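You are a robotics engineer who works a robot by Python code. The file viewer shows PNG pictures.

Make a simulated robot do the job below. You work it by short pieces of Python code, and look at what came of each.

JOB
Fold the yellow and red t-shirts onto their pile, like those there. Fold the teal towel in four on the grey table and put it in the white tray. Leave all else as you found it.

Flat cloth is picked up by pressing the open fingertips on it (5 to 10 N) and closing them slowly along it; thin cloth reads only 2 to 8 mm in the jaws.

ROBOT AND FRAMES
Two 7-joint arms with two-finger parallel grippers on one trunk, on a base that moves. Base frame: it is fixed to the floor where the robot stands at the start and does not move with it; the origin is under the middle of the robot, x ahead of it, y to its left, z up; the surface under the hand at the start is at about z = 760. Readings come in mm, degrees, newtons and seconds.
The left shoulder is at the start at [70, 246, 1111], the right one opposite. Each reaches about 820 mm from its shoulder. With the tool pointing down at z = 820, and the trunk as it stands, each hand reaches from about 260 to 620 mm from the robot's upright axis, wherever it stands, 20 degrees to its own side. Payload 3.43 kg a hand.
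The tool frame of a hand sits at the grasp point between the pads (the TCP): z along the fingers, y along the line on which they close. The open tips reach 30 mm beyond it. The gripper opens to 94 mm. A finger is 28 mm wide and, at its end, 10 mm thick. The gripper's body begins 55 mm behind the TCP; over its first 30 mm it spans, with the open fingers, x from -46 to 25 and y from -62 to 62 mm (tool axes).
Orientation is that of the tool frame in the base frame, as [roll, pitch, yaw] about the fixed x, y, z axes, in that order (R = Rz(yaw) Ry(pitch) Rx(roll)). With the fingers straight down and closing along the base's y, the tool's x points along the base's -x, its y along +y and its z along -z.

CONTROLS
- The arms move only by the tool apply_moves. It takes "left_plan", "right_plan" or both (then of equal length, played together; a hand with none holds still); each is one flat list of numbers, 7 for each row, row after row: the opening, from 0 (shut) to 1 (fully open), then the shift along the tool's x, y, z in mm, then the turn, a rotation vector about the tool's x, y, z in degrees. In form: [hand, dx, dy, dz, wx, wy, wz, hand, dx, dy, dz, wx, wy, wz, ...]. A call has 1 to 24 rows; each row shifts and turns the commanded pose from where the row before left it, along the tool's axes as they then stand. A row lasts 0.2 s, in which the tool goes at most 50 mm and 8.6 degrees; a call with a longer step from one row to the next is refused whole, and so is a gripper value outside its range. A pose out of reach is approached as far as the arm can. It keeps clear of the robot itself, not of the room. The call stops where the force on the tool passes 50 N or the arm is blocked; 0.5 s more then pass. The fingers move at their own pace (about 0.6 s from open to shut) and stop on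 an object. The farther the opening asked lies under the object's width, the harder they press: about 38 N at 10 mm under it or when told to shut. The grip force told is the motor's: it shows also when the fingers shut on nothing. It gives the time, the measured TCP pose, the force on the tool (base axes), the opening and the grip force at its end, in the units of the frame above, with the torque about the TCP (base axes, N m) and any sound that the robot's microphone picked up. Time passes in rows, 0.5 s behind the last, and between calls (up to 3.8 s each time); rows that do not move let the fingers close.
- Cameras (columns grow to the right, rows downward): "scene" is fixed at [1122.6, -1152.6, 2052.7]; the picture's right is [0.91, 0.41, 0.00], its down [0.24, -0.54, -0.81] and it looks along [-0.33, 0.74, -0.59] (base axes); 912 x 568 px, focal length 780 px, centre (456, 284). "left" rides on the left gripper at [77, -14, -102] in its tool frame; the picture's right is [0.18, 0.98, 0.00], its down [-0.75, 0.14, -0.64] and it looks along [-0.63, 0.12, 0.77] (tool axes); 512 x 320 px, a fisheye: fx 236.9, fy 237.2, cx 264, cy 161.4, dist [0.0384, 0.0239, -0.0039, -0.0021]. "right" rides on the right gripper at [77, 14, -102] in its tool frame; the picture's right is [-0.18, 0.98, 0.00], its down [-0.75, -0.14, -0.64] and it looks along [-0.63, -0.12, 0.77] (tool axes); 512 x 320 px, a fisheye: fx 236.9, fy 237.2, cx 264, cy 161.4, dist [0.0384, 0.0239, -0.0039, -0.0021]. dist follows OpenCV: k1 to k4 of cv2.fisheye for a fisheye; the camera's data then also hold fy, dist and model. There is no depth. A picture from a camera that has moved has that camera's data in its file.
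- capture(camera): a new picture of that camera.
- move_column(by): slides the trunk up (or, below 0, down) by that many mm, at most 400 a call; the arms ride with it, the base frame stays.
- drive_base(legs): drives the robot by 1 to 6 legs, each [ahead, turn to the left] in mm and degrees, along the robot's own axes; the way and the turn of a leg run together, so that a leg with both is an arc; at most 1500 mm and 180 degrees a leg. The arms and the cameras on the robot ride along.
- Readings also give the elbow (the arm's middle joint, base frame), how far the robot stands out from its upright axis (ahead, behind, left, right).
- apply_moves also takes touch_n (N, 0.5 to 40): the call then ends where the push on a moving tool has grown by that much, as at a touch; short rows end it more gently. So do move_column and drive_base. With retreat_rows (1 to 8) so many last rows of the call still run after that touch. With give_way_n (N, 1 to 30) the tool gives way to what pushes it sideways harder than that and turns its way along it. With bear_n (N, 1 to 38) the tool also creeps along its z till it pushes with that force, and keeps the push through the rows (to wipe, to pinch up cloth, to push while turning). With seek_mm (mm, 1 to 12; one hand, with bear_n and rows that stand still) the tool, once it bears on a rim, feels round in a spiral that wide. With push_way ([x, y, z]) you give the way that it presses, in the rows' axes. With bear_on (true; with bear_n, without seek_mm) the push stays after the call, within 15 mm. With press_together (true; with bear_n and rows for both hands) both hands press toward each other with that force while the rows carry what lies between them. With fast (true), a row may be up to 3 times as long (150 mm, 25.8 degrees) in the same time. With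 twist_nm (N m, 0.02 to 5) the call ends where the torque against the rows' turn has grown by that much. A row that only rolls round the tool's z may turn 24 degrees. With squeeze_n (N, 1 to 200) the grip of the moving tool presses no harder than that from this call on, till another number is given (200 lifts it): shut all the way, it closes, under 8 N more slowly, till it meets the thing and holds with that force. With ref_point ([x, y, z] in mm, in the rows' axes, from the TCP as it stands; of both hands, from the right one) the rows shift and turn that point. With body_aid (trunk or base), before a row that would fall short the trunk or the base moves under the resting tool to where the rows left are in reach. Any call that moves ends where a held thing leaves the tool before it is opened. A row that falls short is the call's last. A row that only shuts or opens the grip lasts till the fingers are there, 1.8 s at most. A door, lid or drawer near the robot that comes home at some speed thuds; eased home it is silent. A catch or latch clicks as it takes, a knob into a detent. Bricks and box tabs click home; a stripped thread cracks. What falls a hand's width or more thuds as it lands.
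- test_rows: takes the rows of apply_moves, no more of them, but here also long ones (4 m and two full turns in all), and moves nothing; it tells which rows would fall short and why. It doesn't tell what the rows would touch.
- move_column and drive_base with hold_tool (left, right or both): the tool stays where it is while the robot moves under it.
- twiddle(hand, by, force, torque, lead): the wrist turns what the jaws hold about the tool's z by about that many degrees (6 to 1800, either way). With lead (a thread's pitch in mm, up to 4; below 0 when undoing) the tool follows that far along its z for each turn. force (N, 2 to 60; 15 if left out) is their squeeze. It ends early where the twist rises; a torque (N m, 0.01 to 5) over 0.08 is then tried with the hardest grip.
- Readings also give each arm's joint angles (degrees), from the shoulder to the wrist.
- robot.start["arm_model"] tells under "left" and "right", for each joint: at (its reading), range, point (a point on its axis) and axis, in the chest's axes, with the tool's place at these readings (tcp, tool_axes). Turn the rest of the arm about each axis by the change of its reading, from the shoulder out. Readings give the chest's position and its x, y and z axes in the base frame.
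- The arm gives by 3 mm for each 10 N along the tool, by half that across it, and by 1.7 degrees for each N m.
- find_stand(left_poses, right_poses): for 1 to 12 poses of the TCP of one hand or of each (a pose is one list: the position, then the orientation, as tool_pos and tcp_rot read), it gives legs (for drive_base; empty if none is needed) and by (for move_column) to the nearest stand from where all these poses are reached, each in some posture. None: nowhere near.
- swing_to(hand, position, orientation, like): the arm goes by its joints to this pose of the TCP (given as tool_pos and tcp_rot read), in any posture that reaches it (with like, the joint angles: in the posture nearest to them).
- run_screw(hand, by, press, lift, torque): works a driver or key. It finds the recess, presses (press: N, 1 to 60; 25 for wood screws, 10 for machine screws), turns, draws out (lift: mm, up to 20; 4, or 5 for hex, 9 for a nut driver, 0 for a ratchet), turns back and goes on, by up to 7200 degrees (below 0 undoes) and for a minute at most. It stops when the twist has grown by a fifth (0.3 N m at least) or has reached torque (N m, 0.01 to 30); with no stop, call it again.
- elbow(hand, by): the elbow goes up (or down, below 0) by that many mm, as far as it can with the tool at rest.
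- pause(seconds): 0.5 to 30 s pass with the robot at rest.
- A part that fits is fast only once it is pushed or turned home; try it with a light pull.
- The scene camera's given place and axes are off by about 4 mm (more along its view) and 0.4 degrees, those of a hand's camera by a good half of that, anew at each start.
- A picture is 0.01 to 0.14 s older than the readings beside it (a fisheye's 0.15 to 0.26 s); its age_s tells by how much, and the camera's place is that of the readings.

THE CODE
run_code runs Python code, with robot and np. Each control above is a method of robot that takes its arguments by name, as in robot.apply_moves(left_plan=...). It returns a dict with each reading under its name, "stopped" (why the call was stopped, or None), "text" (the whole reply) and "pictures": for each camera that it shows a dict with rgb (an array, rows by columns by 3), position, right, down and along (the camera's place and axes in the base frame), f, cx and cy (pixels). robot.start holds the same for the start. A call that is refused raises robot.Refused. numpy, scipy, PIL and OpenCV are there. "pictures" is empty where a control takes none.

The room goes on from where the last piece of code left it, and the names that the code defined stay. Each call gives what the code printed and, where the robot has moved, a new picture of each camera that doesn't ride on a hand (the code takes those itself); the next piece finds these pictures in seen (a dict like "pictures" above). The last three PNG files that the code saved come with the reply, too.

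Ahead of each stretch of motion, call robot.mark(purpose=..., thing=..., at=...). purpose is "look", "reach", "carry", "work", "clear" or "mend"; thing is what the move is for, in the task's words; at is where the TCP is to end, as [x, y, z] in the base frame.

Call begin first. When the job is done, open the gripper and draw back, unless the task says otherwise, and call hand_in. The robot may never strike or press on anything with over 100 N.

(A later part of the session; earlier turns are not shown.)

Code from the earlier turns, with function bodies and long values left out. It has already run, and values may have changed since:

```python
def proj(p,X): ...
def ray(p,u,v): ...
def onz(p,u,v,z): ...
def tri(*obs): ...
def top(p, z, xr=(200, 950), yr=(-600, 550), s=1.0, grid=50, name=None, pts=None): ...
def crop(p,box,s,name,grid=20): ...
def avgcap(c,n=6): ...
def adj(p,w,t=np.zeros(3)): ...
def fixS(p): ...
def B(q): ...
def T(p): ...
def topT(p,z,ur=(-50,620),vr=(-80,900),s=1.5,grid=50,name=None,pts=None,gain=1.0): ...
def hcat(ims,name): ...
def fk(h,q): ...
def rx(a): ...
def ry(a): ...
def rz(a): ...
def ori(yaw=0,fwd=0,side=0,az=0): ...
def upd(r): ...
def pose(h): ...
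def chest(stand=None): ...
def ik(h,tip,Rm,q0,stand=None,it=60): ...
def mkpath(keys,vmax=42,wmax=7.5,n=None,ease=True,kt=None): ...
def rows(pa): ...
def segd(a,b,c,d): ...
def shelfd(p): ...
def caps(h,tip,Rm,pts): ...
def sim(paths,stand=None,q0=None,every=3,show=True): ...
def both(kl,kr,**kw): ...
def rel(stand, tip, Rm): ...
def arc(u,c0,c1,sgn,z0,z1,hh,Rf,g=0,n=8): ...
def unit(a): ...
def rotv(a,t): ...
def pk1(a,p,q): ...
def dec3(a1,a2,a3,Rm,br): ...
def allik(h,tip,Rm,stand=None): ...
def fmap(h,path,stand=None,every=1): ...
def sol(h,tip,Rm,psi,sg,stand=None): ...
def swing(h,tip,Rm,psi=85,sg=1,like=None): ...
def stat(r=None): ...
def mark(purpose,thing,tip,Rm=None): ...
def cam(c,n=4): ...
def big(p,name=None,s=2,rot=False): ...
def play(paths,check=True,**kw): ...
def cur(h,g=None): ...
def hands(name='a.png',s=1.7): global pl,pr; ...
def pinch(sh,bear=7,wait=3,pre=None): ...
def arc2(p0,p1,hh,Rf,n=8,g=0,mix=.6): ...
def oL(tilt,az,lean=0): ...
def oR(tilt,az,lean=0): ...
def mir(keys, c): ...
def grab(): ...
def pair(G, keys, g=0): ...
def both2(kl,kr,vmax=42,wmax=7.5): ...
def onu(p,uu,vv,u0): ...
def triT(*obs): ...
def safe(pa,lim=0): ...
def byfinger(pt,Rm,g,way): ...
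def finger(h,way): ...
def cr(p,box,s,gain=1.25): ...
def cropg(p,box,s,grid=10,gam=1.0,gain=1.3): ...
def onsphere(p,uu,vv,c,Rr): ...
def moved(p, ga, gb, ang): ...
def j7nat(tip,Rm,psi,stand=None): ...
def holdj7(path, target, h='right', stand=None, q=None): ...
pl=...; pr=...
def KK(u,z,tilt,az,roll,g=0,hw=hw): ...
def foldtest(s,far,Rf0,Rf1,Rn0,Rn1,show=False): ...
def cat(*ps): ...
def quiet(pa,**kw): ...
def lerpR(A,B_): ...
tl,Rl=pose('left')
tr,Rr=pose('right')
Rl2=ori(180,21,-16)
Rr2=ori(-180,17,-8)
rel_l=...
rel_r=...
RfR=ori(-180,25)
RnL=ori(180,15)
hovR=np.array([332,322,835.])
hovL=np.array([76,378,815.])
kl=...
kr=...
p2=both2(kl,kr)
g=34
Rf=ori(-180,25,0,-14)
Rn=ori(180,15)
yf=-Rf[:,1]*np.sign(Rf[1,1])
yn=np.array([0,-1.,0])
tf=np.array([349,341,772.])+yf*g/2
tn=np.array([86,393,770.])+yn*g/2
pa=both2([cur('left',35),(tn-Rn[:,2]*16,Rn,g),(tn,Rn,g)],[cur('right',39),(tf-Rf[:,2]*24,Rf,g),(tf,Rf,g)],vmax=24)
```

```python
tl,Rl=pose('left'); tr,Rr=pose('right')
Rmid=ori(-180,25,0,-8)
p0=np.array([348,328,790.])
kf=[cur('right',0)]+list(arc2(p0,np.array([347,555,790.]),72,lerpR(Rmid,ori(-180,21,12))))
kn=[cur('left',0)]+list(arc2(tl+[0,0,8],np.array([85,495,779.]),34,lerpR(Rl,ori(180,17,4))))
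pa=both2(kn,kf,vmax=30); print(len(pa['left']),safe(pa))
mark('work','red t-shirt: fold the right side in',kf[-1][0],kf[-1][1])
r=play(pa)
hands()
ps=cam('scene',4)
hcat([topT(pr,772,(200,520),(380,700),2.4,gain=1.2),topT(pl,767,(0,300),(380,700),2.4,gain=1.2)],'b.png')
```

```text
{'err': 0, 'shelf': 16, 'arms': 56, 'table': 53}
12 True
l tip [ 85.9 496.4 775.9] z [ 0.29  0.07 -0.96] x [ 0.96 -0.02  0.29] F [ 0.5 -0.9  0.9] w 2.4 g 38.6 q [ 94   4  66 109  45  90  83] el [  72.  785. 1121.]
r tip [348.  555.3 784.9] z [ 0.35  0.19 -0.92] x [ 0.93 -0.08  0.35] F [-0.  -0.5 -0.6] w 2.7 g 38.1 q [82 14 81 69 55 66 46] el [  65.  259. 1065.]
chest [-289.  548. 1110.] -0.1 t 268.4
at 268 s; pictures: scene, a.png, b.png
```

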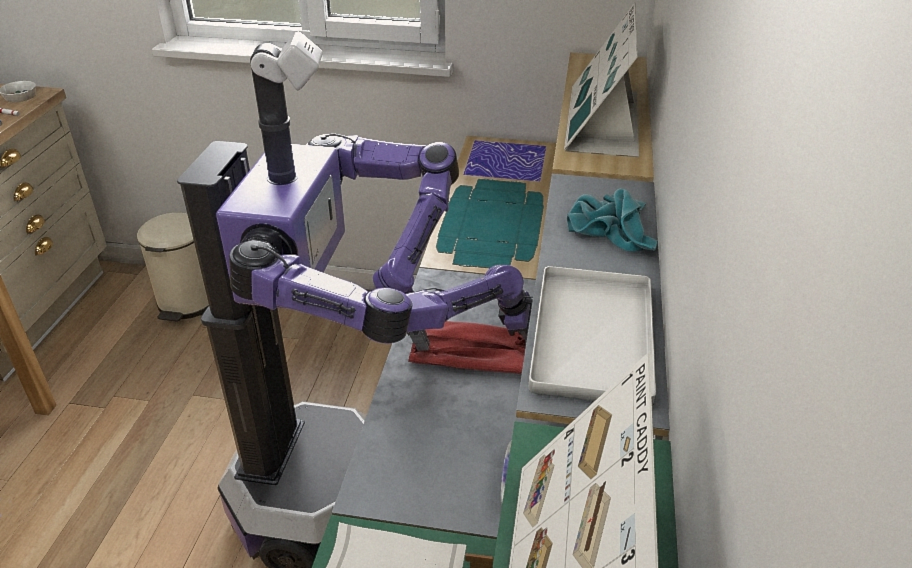

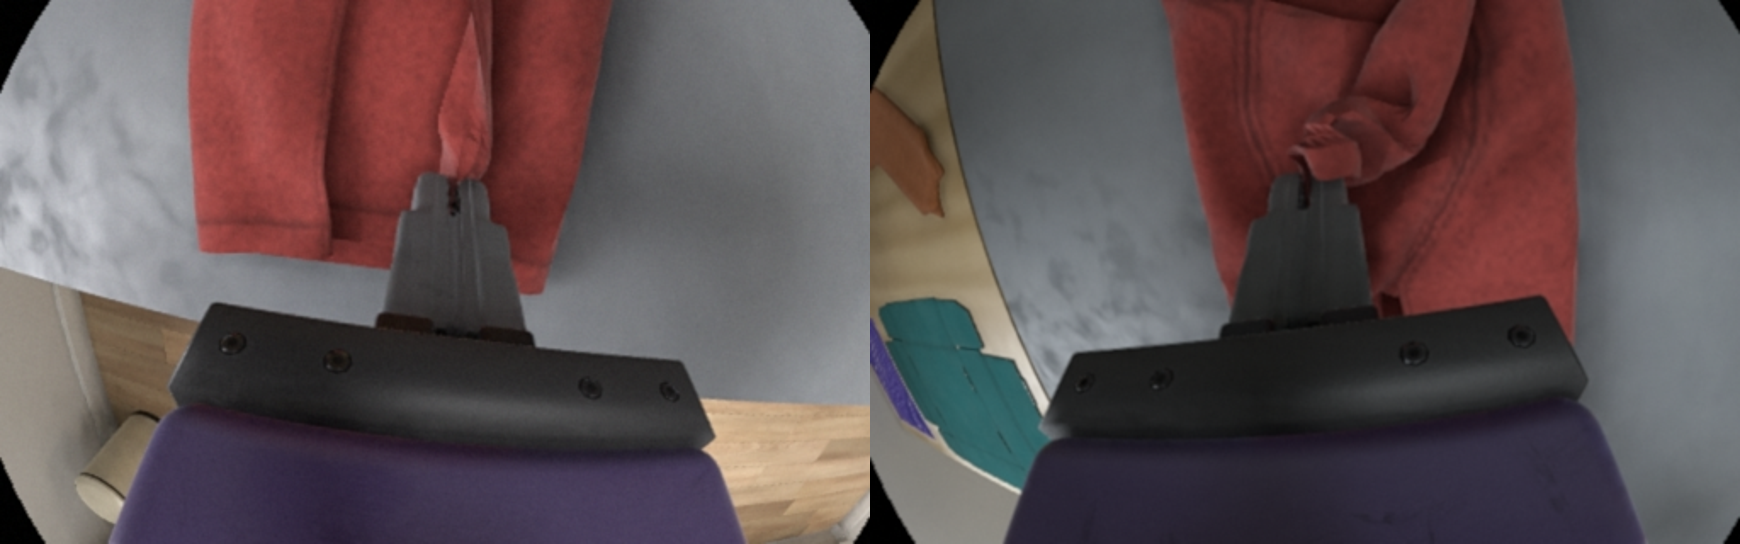

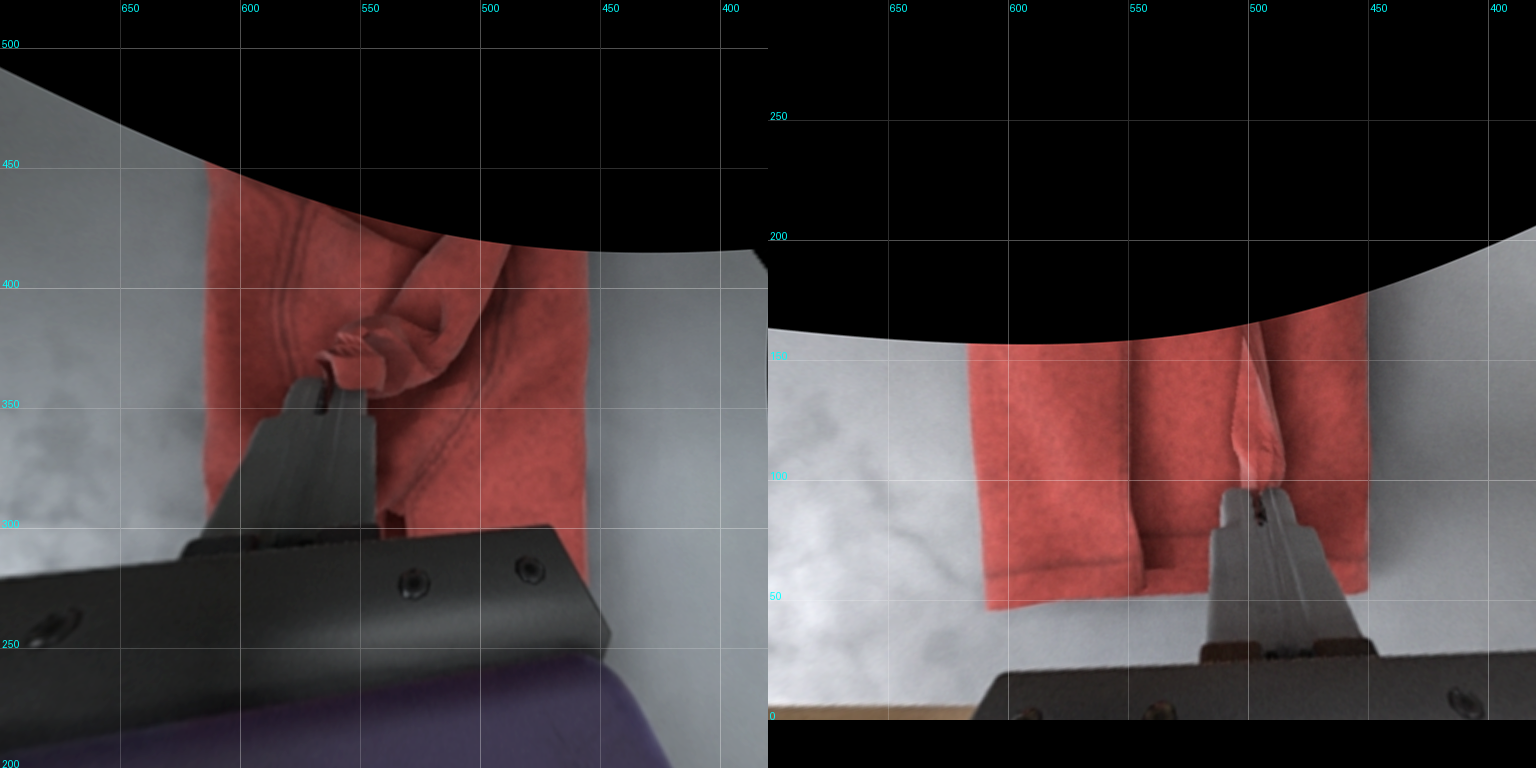

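```python
tl,Rl=pose('left'); tr,Rr=pose('right')
Rl2=ori(180,17,8); Rr2=ori(-180,23,15)
rel_r=[(tr,Rr,0),(tr+[2,3,0],Rr,16),(tr+[6,7,-1],Rr,22)]+list(mkpath([(tr+[6,7,-1],Rr,22),(tr+[22,22,-1],Rr2,22),(tr+[44,40,1],Rr2,22)],n=4,ease=False))[1:]
rel_l=[(tl,Rl,0),(tl+[0,3,0],Rl,16),(tl+[1,8,0],Rl,20)]+list(mkpath([(tl+[1,8,0],Rl,20),(tl+[6,27,0],Rl2,20),(tl+[12,46,3],Rl2,20)],n=4,ease=False))[1:]
print(len(rel_l),len(rel_r))
RL=oL(38,28,6); RR=oR(38,28,6)
print(np.round(RL,2),np.round(oL(38,28),2))
gl=np.array([447,597,776.]); gr=np.array([447,470,776.])
kl=[rel_l[-1],(np.array([105,590,815.]),ori(180,17,0),26),(np.array([190,690,835.]),ori(180,20,-18,-25),34),(np.array([320,690,825.]),oL(38,40),38),(gl-RL[:,2]*50,RL,40)]
kr=[rel_r[-1],(np.array([385,575,818.]),ori(-180,25,14),26),(np.array([370,500,828.]),ori(-180,24,20,20),34),(np.array([395,450,822.]),oR(38,40),38),(gr-RR[:,2]*50,RR,40)]
p2=both2(kl,kr)
pa=cat({'left':rel_l,'right':rel_r},{h:p2[h][1:] for h in p2})
print(len(pa['left']),safe(pa)); q=sim(pa,every=2)
print(quiet({'left':[(gl,RL,40)],'right':[(gr,RR,40)]},q0=q))
```

```text
7 7
[[ 0.31 -0.88  0.36]
 [-0.73 -0.47 -0.5 ]
 [ 0.61 -0.1  -0.78]] [[ 0.37 -0.88  0.29]
 [-0.7  -0.47 -0.54]
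 [ 0.62 -0.   -0.79]]
{'err': 0, 'shelf': 1, 'arms': 46, 'table': 66}
21 True
 0 l e0 q[ 94   4  66 109  45  90  83] el[  72  786 1121] sh222 | r e0 q[82 14 81 69 55 66 46] el[  65  259 1065] sh48 | arms 56
 2 l e0 q[ 95   5  66 110  44  89  83] el[  72  793 1122] sh222 | r e0 q[82 12 81 66 56 66 45] el[  66  270 1063] sh46 | arms 57
 4 l e0 q[ 96   5  65 110  45  91  81] el[  71  793 1130] sh223 | r e0 q[80  9 83 61 56 62 45] el[  66  285 1054] sh44 | arms 52
 6 l e0 q[ 98   9  64 113  45  91  80] el[  70  812 1135] sh225 | r e0 q[79  2 84 49 60 61 39] el[  65  320 1052] sh33 | arms 46
 8 l e0 q[101  25  65 124  45  85  79] el[  52  891 1151] sh216 | r e0 q[83  9 83 60 57 64 44] el[  69  287 1071] sh15 | arms 80
10 l e0 q[103  51  63 129  53  67  54] el[ -19 1003 1143] sh174 | r e0 q[82 20 86 69 65 61 29] el[  60  231 1070] sh8 | arms 157
12 l e0 q[101  60  65 117  78  55  17] el[ -51 1031 1128] sh124 | r e0 q[80 27 90 70 76 62  7] el[  48  196 1063] sh1 | arms 211
14 l e0 q[ 98  56  66 109  78  47   4] el[ -34 1018 1124] sh98 | r e0 q[79 32 90 73 76 57 -8] el[  38  174 1061] sh11 | arms 218
16 l e0 q[ 94  51  68  98  84  39 -14] el[ -14 1001 1112] sh73 | r e0 q[ 78  34  91  72  78  52 -27] el[  32  165 1055] sh18 | arms 232
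18 l e0 q[ 88  37  74  75  97  42 -40] el[  29  944 1091] sh27 | r e0 q[ 76  30  92  63  84  53 -47] el[  39  181 1049] sh17 | arms 199
20 l e0 q[ 83  22  79  53 102  48 -57] el[  57  877 1072] sh18 | r e0 q[ 76  26  94  54  88  55 -60] el[  46  201 1046] sh18 | arms 160
{'err': 0, 'shelf': 1, 'arms': 46, 'table': 66}
("{'err': 0, 'shelf': 58, 'arms': 109, 'table': 49}", {'left': array([ 77.25479118,  10.19855563,  81.59010723,  34.2570448 ,
       105.78814231,  49.29391811, -67.26443293]), 'right': array([ 72.74433418,  14.04288688,  95.5619249 ,  36.54387267,
        91.0743847 ,  54.25940656, -68.71643395])})
at 268 s; pictures: none, as the robot has not moved
```

```python
kl=[rel_l[-1],(np.array([105,590,815.]),ori(180,17,0),26),(np.array([190,690,835.]),ori(180,20,-18,-25),34),(np.array([320,690,822.]),oL(38,40),38),(gl-RL[:,2]*46,RL,40)]
kr=[rel_r[-1],(np.array([380,575,812.]),ori(-180,27,14),26),(np.array([362,505,814.]),ori(-180,28,20,20),34),(np.array([388,452,813.]),oR(40,42),38),(gr-RR[:,2]*46,RR,40)]
p2=both2(kl,kr)
pa=cat({'left':rel_l,'right':rel_r},{h:p2[h][1:] for h in p2})
print(len(pa['left']),safe(pa))
mark('clear','red t-shirt: let the right fold go',rel_r[-1][0],rel_r[-1][1])
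r=play({h:pa[h][:11] for h in pa})
hands('c.png'); PRm=pr
mark('reach','red t-shirt: shoulders for the half fold',gr,RR)
r=play({h:pa[h][10:] for h in pa})
hands()
ps=cam('scene',4)
hcat([topT(pl,770,(260,520),(420,660),2.4,gain=1.3),topT(pr,770,(260,520),(420,660),2.4,gain=1.3),topT(ps,767,(0,340),(400,680),1.84,gain=1.2)],'b.png')
```

```text
{'err': 0, 'shelf': 21, 'arms': 46, 'table': 66}
21 True
l tip [136.6 652.2 830.6] z [ 0.27 -0.2  -0.94] x [ 0.94 -0.15  0.3 ] F [ 0.9 -0.5 -0.5] w 29.4 g 0.0 q [103  50  63 130  52  68  56] el [ -16. 1000. 1144.]
r tip [368.3 540.7 813.8] z [ 0.41  0.33 -0.85] x [0.9  0.01 0.44] F [-0.5 -0.1 -0.3] w 29.7 g 0.1 q [80 22 86 74 58 58 37] el [  57.  222. 1061.]
chest [-289.  548. 1110.] -0.1 t 271.1
l tip [430.5 622.3 814. ] z [ 0.37 -0.5  -0.78] x [ 0.32 -0.73  0.61] F [ 0.9  0.8 -0.7] w 38.4 g 0.0 q [ 83  22  79  53 102  48 -57] el [  58.  875. 1071.]
r tip [429.9 447.4 812.3] z [ 0.37  0.5  -0.78] x [0.31 0.72 0.61] F [-1.1 -0.7  0.1] w 38.7 g 0.1 q [ 76  25  93  54  89  54 -60] el [  48.  204. 1047.]
chest [-289.  548. 1110.] -0.0 t 274.0
at 274 s; pictures: scene, c.png, a.png, b.png
```

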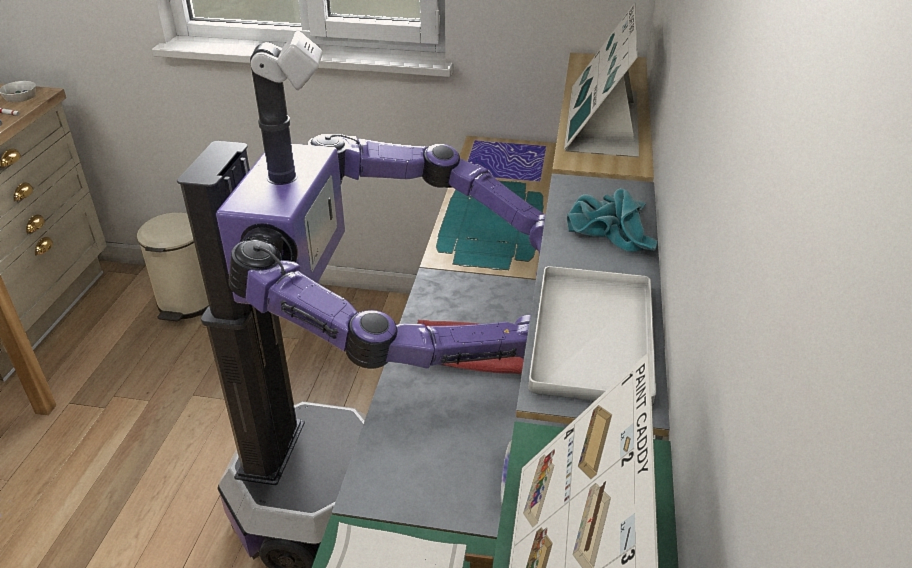

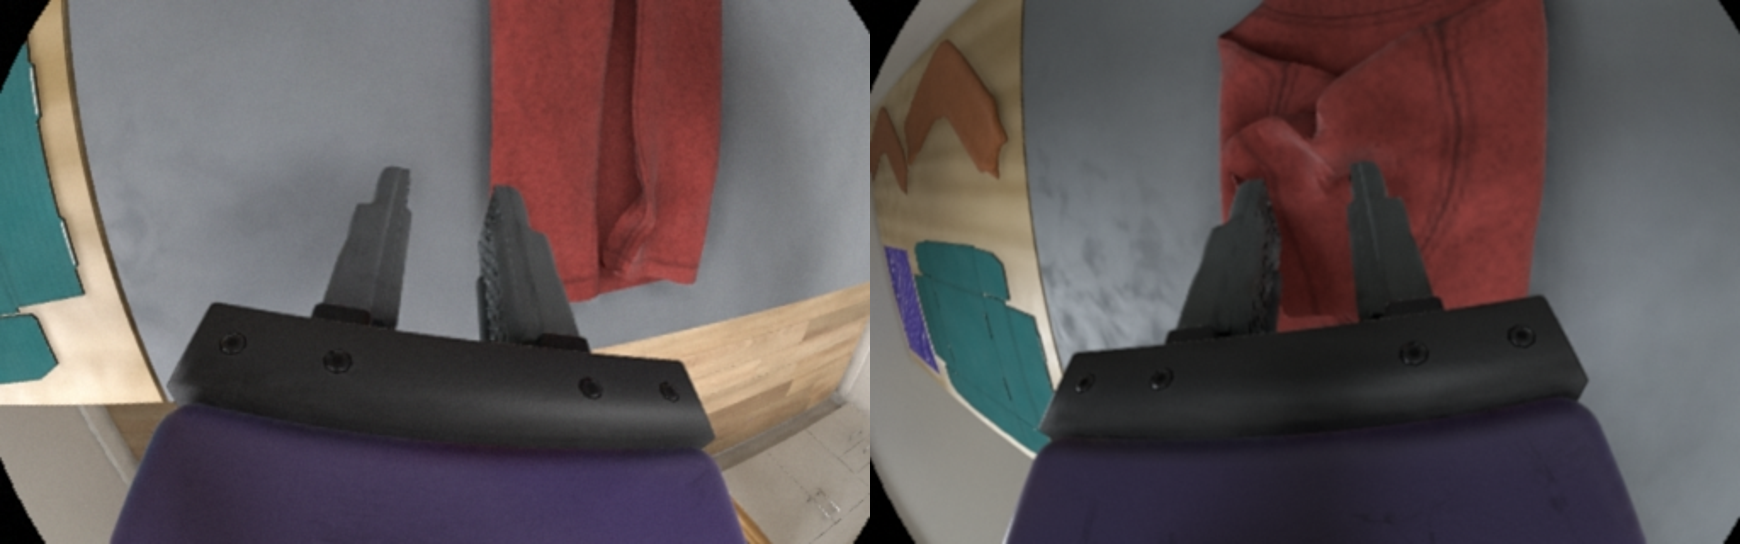

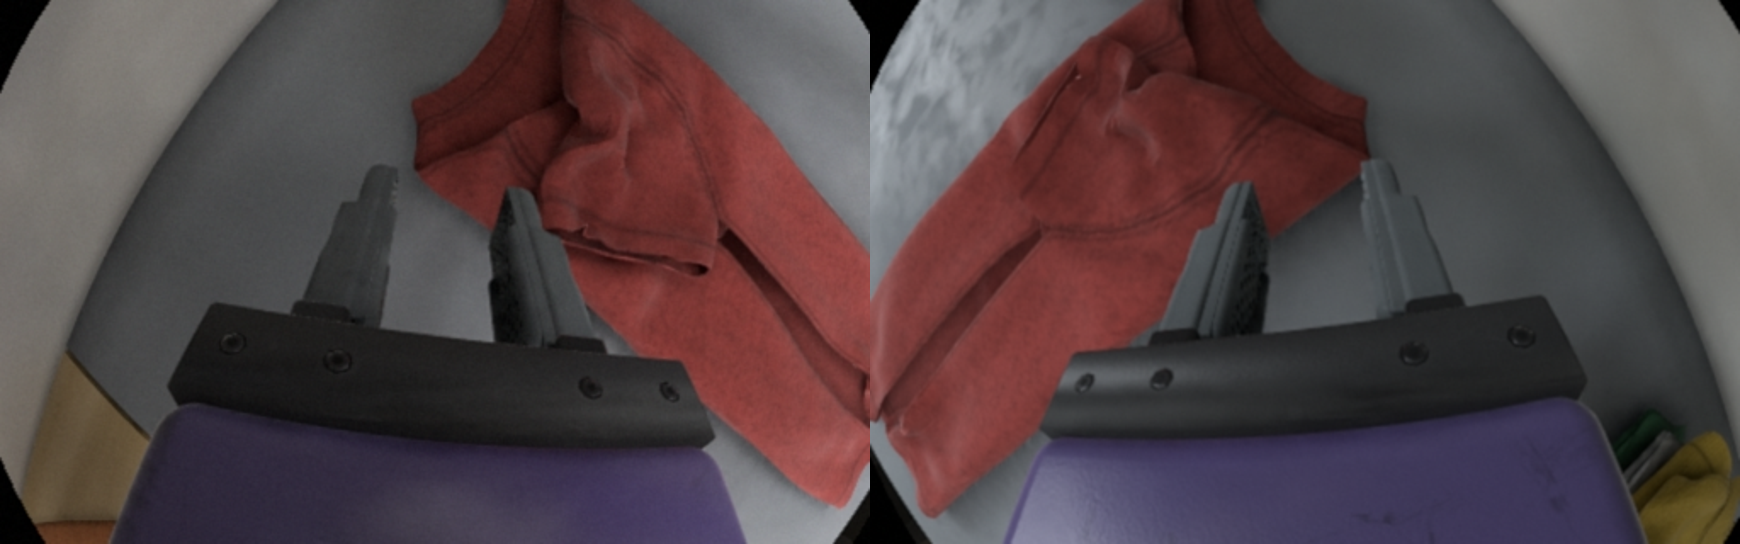

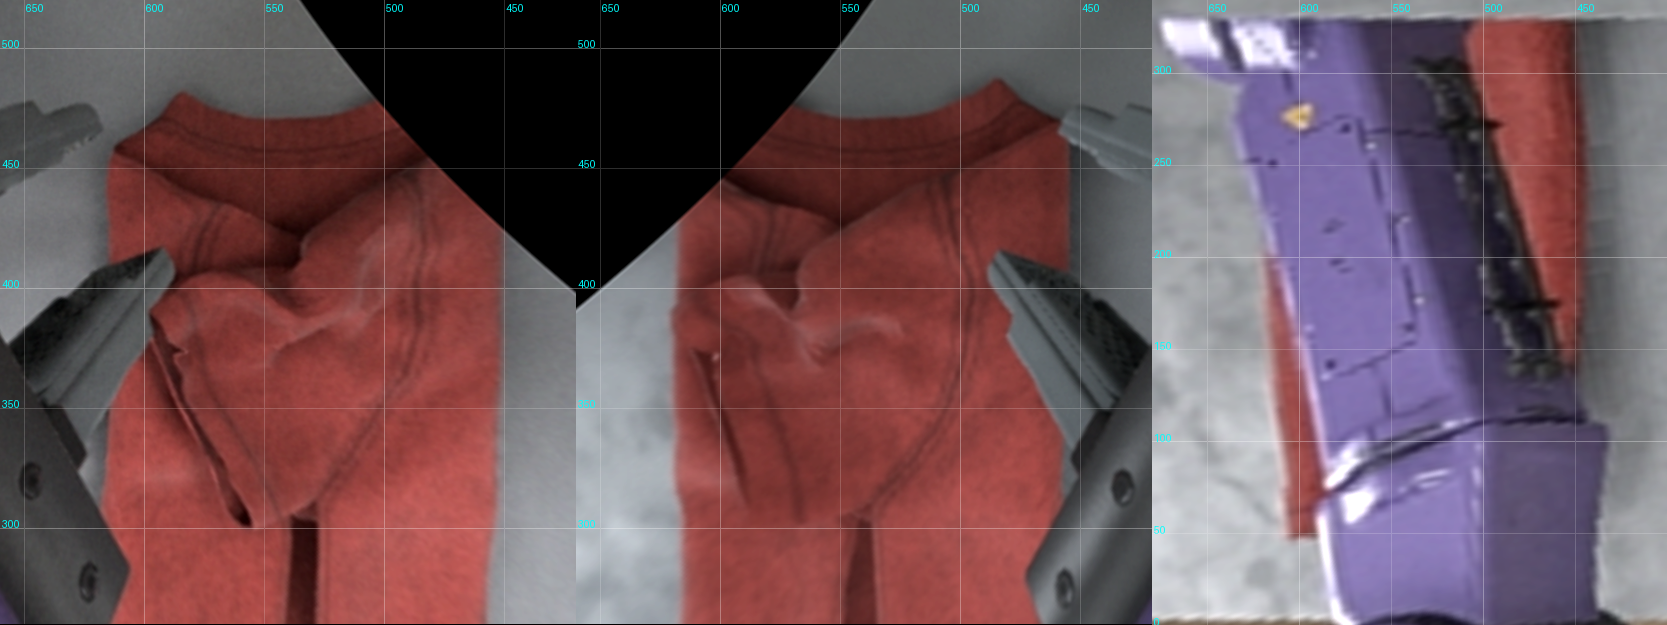

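```python
RL=oL(42,33,-2); RR=oR(42,33,-2); g=38
yl=np.array([np.cos(np.radians(33)),np.sin(np.radians(33)),0]); yr=yl*[1,-1,1]
gl=np.array([469,603,776.])-yl*g/2; gr=np.array([477,466,776.])-yr*g/2
print(gl,gr)
pa=both2([cur('left',38),(gl-RL[:,2]*18,RL,g),(gl,RL,g)],[cur('right',38),(gr-RR[:,2]*18,RR,g),(gr,RR,g)],vmax=20)
print(len(pa['left']),safe(pa)); q=sim(pa,every=9)
```

```text
[453.06525921 592.65185833 776.        ] [461.06525921 476.34814167 776.        ]
{'err': 3, 'shelf': 19, 'arms': 100, 'table': 45}
4 True
 0 l e0 q[ 83  22  79  53 102  48 -57] el[  58  875 1071] sh19 | r e0 q[ 76  25  93  54  89  54 -60] el[  47  204 1047] sh22 | arms 157
 3 l e0 q[ 75   4  87  20 112  55 -74] el[  61  784 1032] sh67 | r e3 q[ 73   1 101  11 100  61 -81] el[  60  324 1031] sh66 | arms 100
{'err': 3, 'shelf': 19, 'arms': 100, 'table': 45}
at 274 s; pictures: none, as the robot has not moved
```

```python
RL=oL(44,38,-2); RR=oR(44,38,-2); g=38
yl=np.array([np.cos(np.radians(38)),np.sin(np.radians(38)),0]); yr=yl*[1,-1,1]
gl=np.array([468,603,776.])-yl*g/2; gr=np.array([476,465,776.])-yr*g/2
pa=both2([cur('left',38),(gl-RL[:,2]*18,RL,g),(gl,RL,g)],[cur('right',38),(gr-RR[:,2]*18,RR,g),(gr,RR,g)],vmax=20)
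ok=safe(pa); q=sim(pa,every=9)
mark('reach','red t-shirt: shoulders for the half fold',gr,RR)
r=play(pa)
if r is not None and not isinstance(r,str):
    r=pinch({'left':-yl*(g-6)/2*0.8,'right':-yr*(g-6)/2*0.8},bear=7,wait=3)
hands()
```

```text
{'err': 0, 'shelf': 19, 'arms': 98, 'table': 43}
 0 l e0 q[ 83  22  79  53 102  48 -57] el[  58  875 1071] sh19 | r e0 q[ 76  25  93  54  89  54 -60] el[  47  204 1047] sh22 | arms 157
 3 l e0 q[ 75  11  86  35 109  44 -58] el[  60  821 1031] sh72 | r e0 q[ 71  11 100  30  97  51 -64] el[  56  275 1019] sh72 | arms 98
{'err': 0, 'shelf': 19, 'arms': 98, 'table': 43}
l tip [453.2 591.5 775.6] z [ 0.41 -0.56 -0.72] x [ 0.46 -0.55  0.69] F [ 0.9  0.7 -0.4] w 38.4 g 0.1 q [ 75  11  86  35 109  44 -58] el [  60.  822. 1031.]
r tip [461.2 476.8 775.5] z [ 0.4   0.56 -0.72] x [0.46 0.55 0.69] F [-1.  -0.5  0.5] w 35.7 g 0.1 q [ 71  10 100  28  98  52 -66] el [  57.  279. 1020.]
chest [-289.  548. 1110.] -0.1 t 275.4
l tip [447.7 577.6 772.2] z [ 0.41 -0.56 -0.72] x [ 0.46 -0.55  0.7 ] F [3.5 1.9 6.9] w 3.3 g 37.9 q [ 74  11  85  37 108  42 -55] el [  59.  820. 1029.]
r tip [454.1 488.7 773. ] z [ 0.41  0.57 -0.72] x [0.46 0.55 0.7 ] F [-0.4 -1.6  4.7] w 3.0 g 38.4 q [ 70  12  99  33  96  49 -61] el [  55.  272. 1016.]
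chest [-290.  548. 1110.] -0.1 t 277.9
at 278 s; pictures: scene, a.png
```

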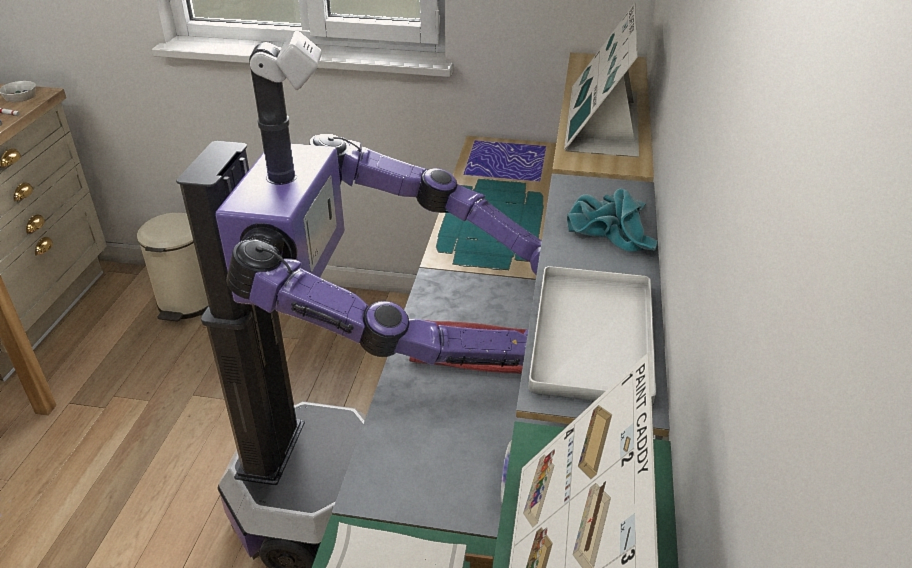

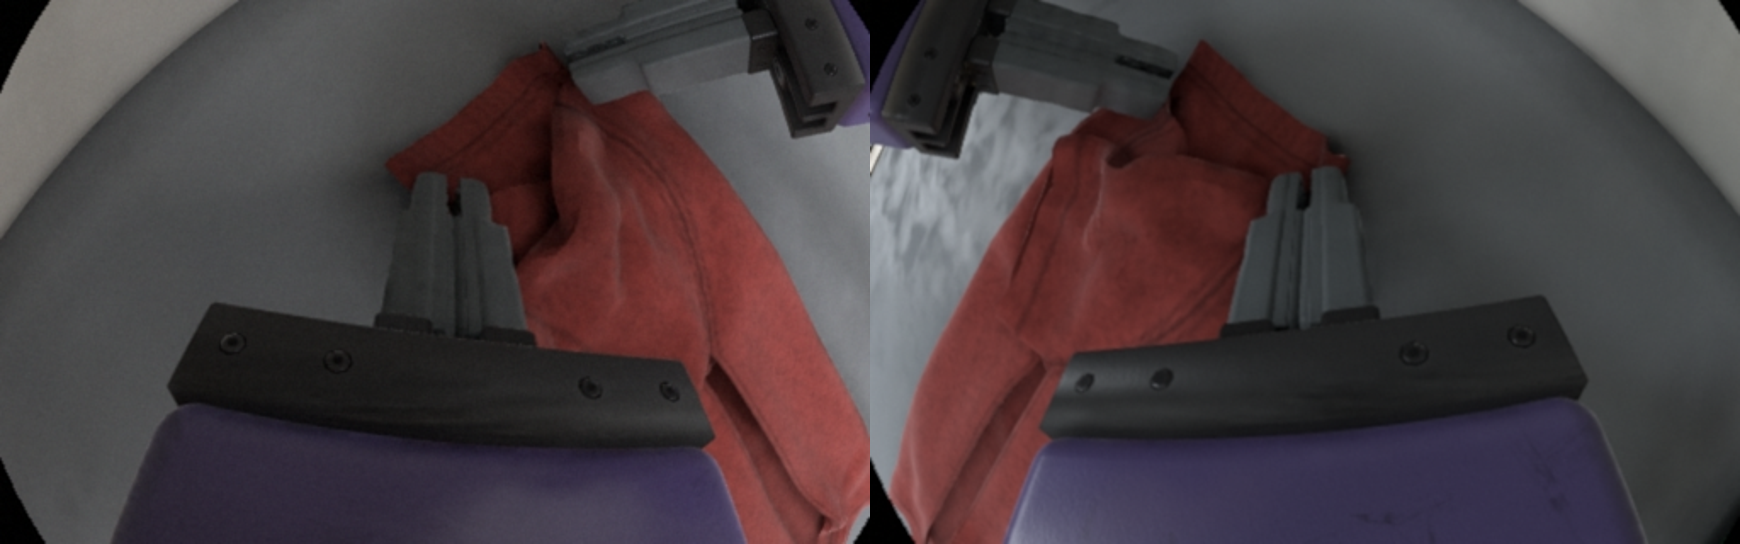

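```python
tl,Rl=pose('left'); tr,Rr=pose('right')
al=arc2(tl,np.array([102,581,792.]),112,lambda t:oL(44-4*t,38-33*t,-2))
ar=arc2(tr,np.array([98,481,792.]),112,lambda t:oR(44-4*t,38-33*t,-2))
al=[(k[0]+[0,(3 if 0<i<8 else 0),0],k[1],0) for i,k in enumerate(al)]; ar=[(k[0]-[0,(3 if 0<i<8 else 0),0],k[1],0) for i,k in enumerate(ar)]
al[0]=cur('left',0); ar[0]=cur('right',0)
pa=both2(al,ar,vmax=32); print(len(pa['left']),safe(pa)); q=sim(pa,every=2)
```

```text
{'err': 0, 'shelf': 0, 'arms': 73, 'table': 39}
15 True
 0 l e0 q[ 74  11  85  36 108  42 -55] el[  58  819 1029] sh76 | r e0 q[ 70  11  99  33  96  49 -62] el[  53  273 1017] sh75 | arms 73
 2 l e0 q[ 79  19  82  52 105  43 -48] el[  57  862 1054] sh41 | r e0 q[ 73  21  96  50  93  50 -53] el[  48  223 1032] sh40 | arms 79
 4 l e0 q[ 87  30  79  72 102  44 -41] el[  45  912 1090] sh3 | r e0 q[ 78  33  94  72  90  53 -45] el[  32  167 1057] sh-0 | arms 82
 6 l e0 q[ 92  39  77  89  99  45 -37] el[  24  952 1114] sh23 | r e0 q[ 81  43  93  89  88  56 -41] el[   8  125 1074] sh21 | arms 84
 8 l e0 q[ 95  46  75 104  96  45 -34] el[   1  983 1123] sh76 | r e0 q[ 81  52  92 105  86  56 -39] el[ -21   92 1080] sh75 | arms 87
10 l e0 q[ 95  52  72 116  92  43 -32] el[ -18 1003 1119] sh130 | r e0 q[ 79  59  90 117  84  54 -39] el[ -49   69 1076] sh131 | arms 89
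12 l e0 q[ 91  54  67 122  87  38 -33] el[ -26 1011 1104] sh180 | r e0 q[ 74  62  86 123  81  49 -42] el[ -66   59 1064] sh183 | arms 90
14 l e0 q[ 88  53  65 122  84  35 -34] el[ -24 1008 1092] sh207 | r e0 q[ 71  62  83 124  79  47 -44] el[ -69   60 1054] sh210 | arms 85
{'err': 0, 'shelf': 0, 'arms': 73, 'table': 39}
at 278 s; pictures: none, as the robot has not moved
```

```python
prof=[(412,806),(355,836),(285,866),(210,868),(145,838),(100,792)]
al=[cur('left',0)]; ar=[cur('right',0)]
for i,(u,z) in enumerate(prof):
    t=(i+1)/6; cv=533-2*t; hw_=49+2*min(1,2*t)
    al.append((np.array([u+(-3+5*t),cv+hw_,z]),oL(44-4*t,38-33*t**1.3,-2),0))
    ar.append((np.array([u+(3-5*t),cv-hw_,z]),oR(44-4*t,38-33*t**1.3,-2),0))
pa=both2(al,ar,vmax=32); print(len(pa['left']),safe(pa))
mark('work','red t-shirt: fold the neck half onto the hem',al[-1][0],al[-1][1])
r=play(pa)
hands()
ps=cam('scene',4)
hcat([topT(pl,778,(0,340),(400,680),2.0,gain=1.3),topT(pr,778,(0,340),(400,680),2.0,gain=1.3),topT(ps,775,(0,340),(400,680),2.0,gain=1.2)],'b.png')
```

```text
{'err': 0, 'shelf': 29, 'arms': 73, 'table': 39}
14 True
l tip [101.3 582.6 791.3] z [ 0.02 -0.64 -0.77] x [ 0.09 -0.76  0.64] F [1.2 0.3 0.4] w 3.3 g 38.3 q [ 89  53  64 122  84  36 -34] el [ -23. 1009. 1092.]
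r tip [ 99.  480.9 791. ] z [ 0.03  0.64 -0.76] x [0.09 0.76 0.64] F [-0.3 -0.1  1.5] w 3.0 g 38.7 q [ 72  62  82 124  80  46 -44] el [ -66.   59. 1055.]
chest [-289.  548. 1108.] -0.1 t 281.2
at 285 s; pictures: scene, a.png, b.png
```

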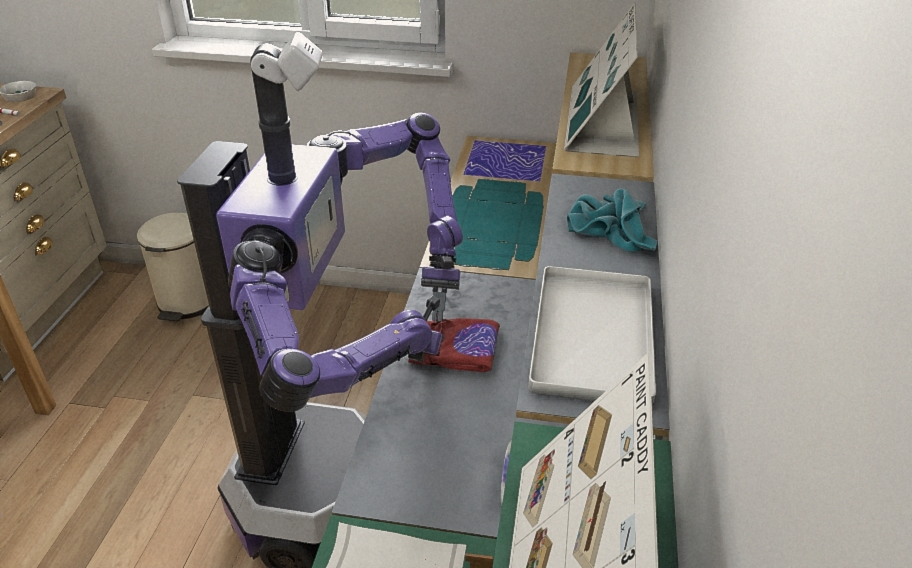

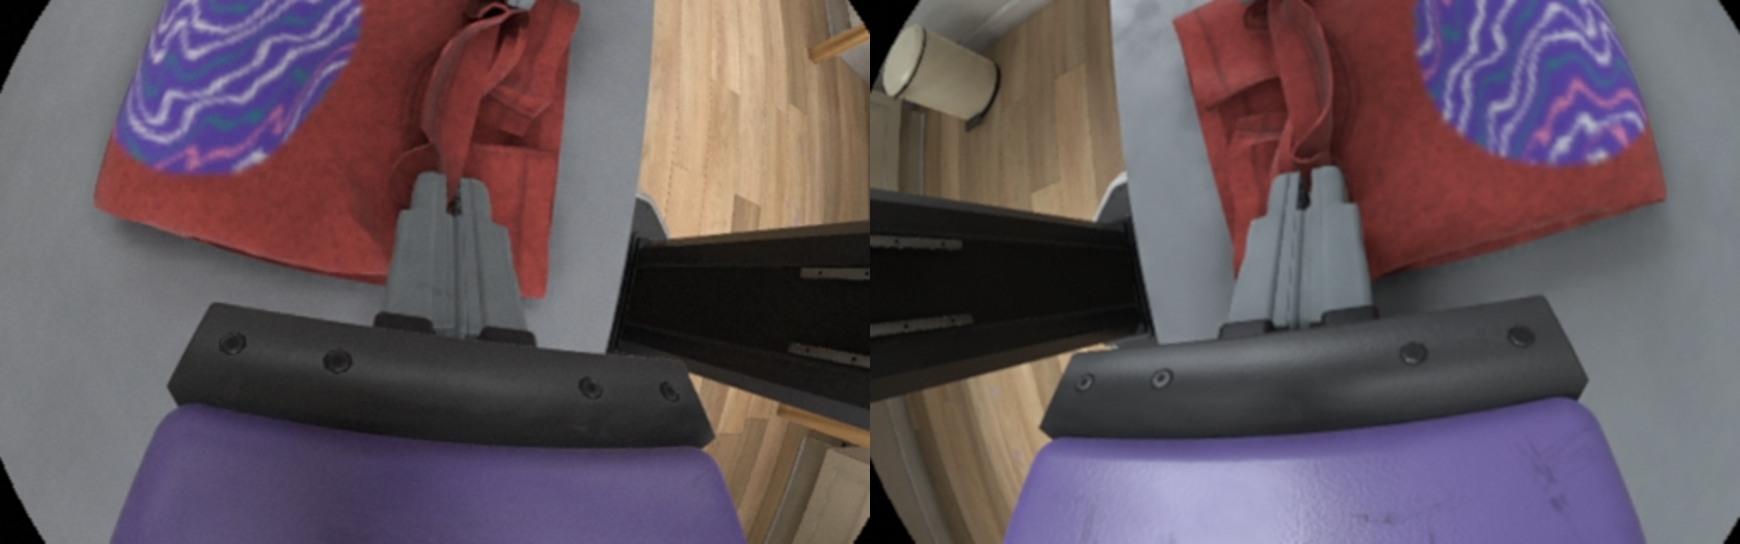

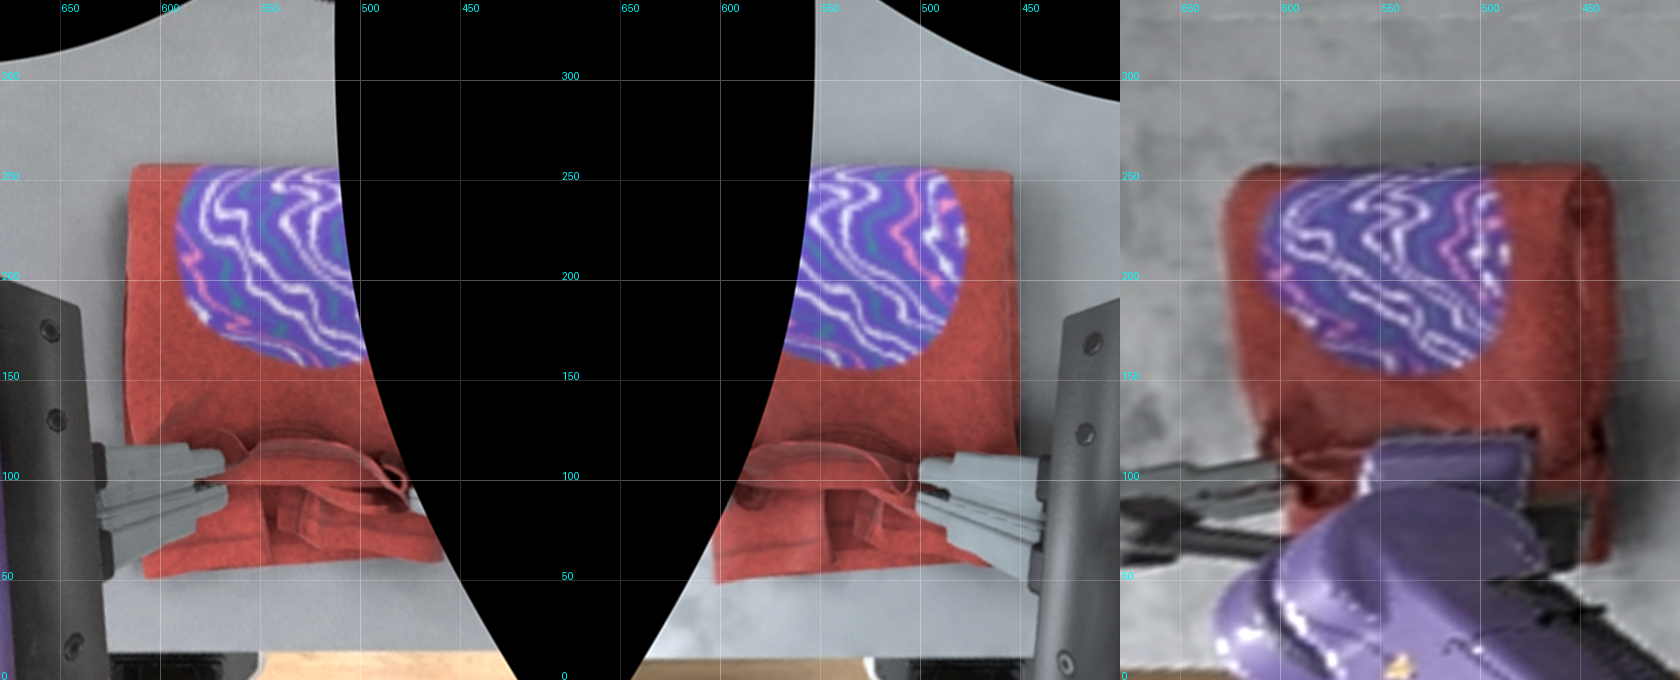

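```python
tl,Rl=pose('left'); tr,Rr=pose('right')
Rl2=oL(40,0,-8); Rr2=oR(40,0,-8)
rel_l=[(tl,Rl,0),(tl+[-3,0,-1],Rl,16),(tl+[-8,-2,-1],Rl,20)]+list(mkpath([(tl+[-8,-2,-1],Rl,20),(tl+[-27,-8,1],Rl2,20),(tl+[-48,-9,6],Rl2,20)],n=4,ease=False))[1:]
rel_r=[(tr,Rr,0),(tr+[-3,0,-1],Rr,16),(tr+[-8,2,-1],Rr,20)]+list(mkpath([(tr+[-8,2,-1],Rr,20),(tr+[-27,8,1],Rr2,20),(tr+[-48,9,6],Rr2,20)],n=4,ease=False))[1:]
Rp=oL(0,-20)
print(np.round(Rp,2))
kl=[rel_l[-1],(np.array([55,585,835.]),oL(32,-3,-5),40),(np.array([120,555,850.]),oL(12,-14),80),(np.array([156,533,835.]),Rp,94)]
kr=[rel_r[-1],(np.array([55,440,835.]),oR(38,0,-5),30),(np.array([120,350,850.]),oR(34,0,-4),44),(np.array([190,320,850.]),oR(30,0,-4),54)]
p2=both2(kl,kr)
pa=cat({'left':rel_l,'right':rel_r},{h:p2[h][1:] for h in p2})
print(len(pa['left']),safe(pa)); q=sim(pa,every=3)
rot={'left':[(np.array([156,533,790.]),rz(a)@Rp,94) for a in np.linspace(0,180,25)],'right':[kr[-1]]*25}
q2=sim(rot,q0=q,every=4)
```

```text
[[-0.34 -0.94  0.  ]
 [-0.94  0.34  0.  ]
 [ 0.    0.   -1.  ]]
{'err': 0, 'shelf': 78, 'arms': 69, 'table': 61}
15 True
 0 l e0 q[ 89  53  64 122  84  36 -34] el[ -23 1009 1092] sh206 | r e0 q[ 72  62  82 124  80  46 -44] el[ -67   60 1055] sh209 | arms 87
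 3 l e0 q[ 88  52  65 122  88  37 -37] el[ -20 1006 1090] sh208 | r e0 q[ 72  61  81 124  82  48 -46] el[ -63   62 1054] sh211 | arms 77
 6 l e0 q[ 89  53  64 126  90  39 -39] el[ -24 1009 1091] sh222 | r e0 q[ 73  62  81 128  84  50 -47] el[ -68   59 1056] sh224 | arms 69
 9 l e0 q[102  48  65 128  86  55 -37] el[  -5  989 1140] sh196 | r e0 q[ 79  77  83 132  89  61 -61] el[-126   27 1087] sh207 | arms 130
12 l e0 q[108  22  65 107  86  72 -49] el[  50  878 1184] sh136 | r e0 q[ 83  75  85 115  92  75 -79] el[-117   29 1094] sh127 | arms 116
14 l e0 q[108  12  62  97  85  77 -55] el[  60  827 1187] sh121 | r e0 q[ 85  68  85 103  91  81 -85] el[ -84   44 1094] sh78 | arms 111
{'err': 0, 'shelf': 78, 'arms': 69, 'table': 61}
 0 l e0 q[104  10  60  95  82  73 -52] el[  66  819 1162] sh132 | r e0 q[ 85  68  85 103  91  81 -85] el[ -84   44 1094] sh78 | arms 125
 4 l e0 q[103  10  61  95  81  74 -22] el[  67  821 1158] sh132 | r e0 q[ 85  68  85 103  91  81 -85] el[ -84   44 1094] sh78 | arms 117
 8 l e0 q[102  11  62  95  80  75   7] el[  67  823 1154] sh132 | r e0 q[ 85  68  85 103  91  81 -85] el[ -84   44 1094] sh78 | arms 127
12 l e0 q[101  11  63  95  78  76  37] el[  68  825 1149] sh132 | r e0 q[ 85  68  85 103  91  81 -85] el[ -84   44 1094] sh78 | arms 127
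16 l e0 q[100  12  64  95  76  78  67] el[  68  828 1144] sh132 | r e0 q[ 85  68  85 103  91  81 -85] el[ -84   44 1094] sh78 | arms 127
20 l e0 q[98 13 66 95 74 79 97] el[  68  831 1137] sh132 | r e0 q[ 85  68  85 103  91  81 -85] el[ -84   44 1094] sh78 | arms 127
24 l e0 q[ 97  13  67  95  72  81 126] el[  69  834 1130] sh132 | r e0 q[ 85  68  85 103  91  81 -85] el[ -84   44 1094] sh78 | arms 127
{'err': 0, 'shelf': 78, 'arms': 117, 'table': 85}
at 285 s; pictures: none, as the robot has not moved
```

```python
Rp=oL(0,-5)
kl=[rel_l[-1],(np.array([55,585,835.]),oL(32,-1,-5),40),(np.array([120,555,850.]),oL(12,-4),80),(np.array([156,533,835.]),Rp,94)]
p2=both2(kl,kr)
pa=cat({'left':rel_l,'right':rel_r},{h:p2[h][1:] for h in p2})
print(len(pa['left']),safe(pa))
mark('clear','red t-shirt: let the collar go',rel_l[-1][0],rel_l[-1][1])
r=play({h:pa[h][:8] for h in pa})
mark('reach','red t-shirt: middle of the folded shirt',kl[-1][0],Rp)
r=play({h:pa[h][7:] for h in pa})
hands()
ps=cam('scene',4)
hcat([topT(pl,780,(0,340),(400,680),2.0,gain=1.3),topT(pr,780,(0,340),(400,680),2.0,gain=1.3),topT(ps,778,(0,340),(400,680),2.0,gain=1.2)],'b.png')
```

```text
{'err': 0, 'shelf': 78, 'arms': 69, 'table': 61}
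15 True
l tip [ 53.6 578.4 808.8] z [-0.11 -0.62 -0.78] x [ 0.07 -0.79  0.61] F [ 0.9  1.  -1.3] w 25.2 g 0.1 q [ 91  54  64 128  89  42 -38] el [ -25. 1011. 1101.]
r tip [ 50.9 477.2 808. ] z [-0.09  0.64 -0.77] x [0.08 0.77 0.63] F [-1.2 -0.3  0.5] w 23.1 g 0.1 q [ 74  65  81 130  84  52 -49] el [ -79.   50. 1065.]
chest [-289.  548. 1108.] -0.0 t 287.4
l tip [156.3 532.2 834.4] z [-0. -0. -1.] x [-0.09 -1.    0.  ] F [0.3 0.4 0. ] w 93.9 g 0.0 q [108  12  63  96  85  77 -40] el [  60.  827. 1185.]
r tip [189.5 319.9 850.7] z [-0.06  0.49 -0.87] x [0.04 0.87 0.49] F [-0.7 -0.4 -0.2] w 55.2 g 0.1 q [ 84  68  86 103  90  82 -84] el [ -84.   44. 1093.]
chest [-289.  548. 1109.] -0.1 t 289.6
at 290 s; pictures: scene, a.png, b.png
```

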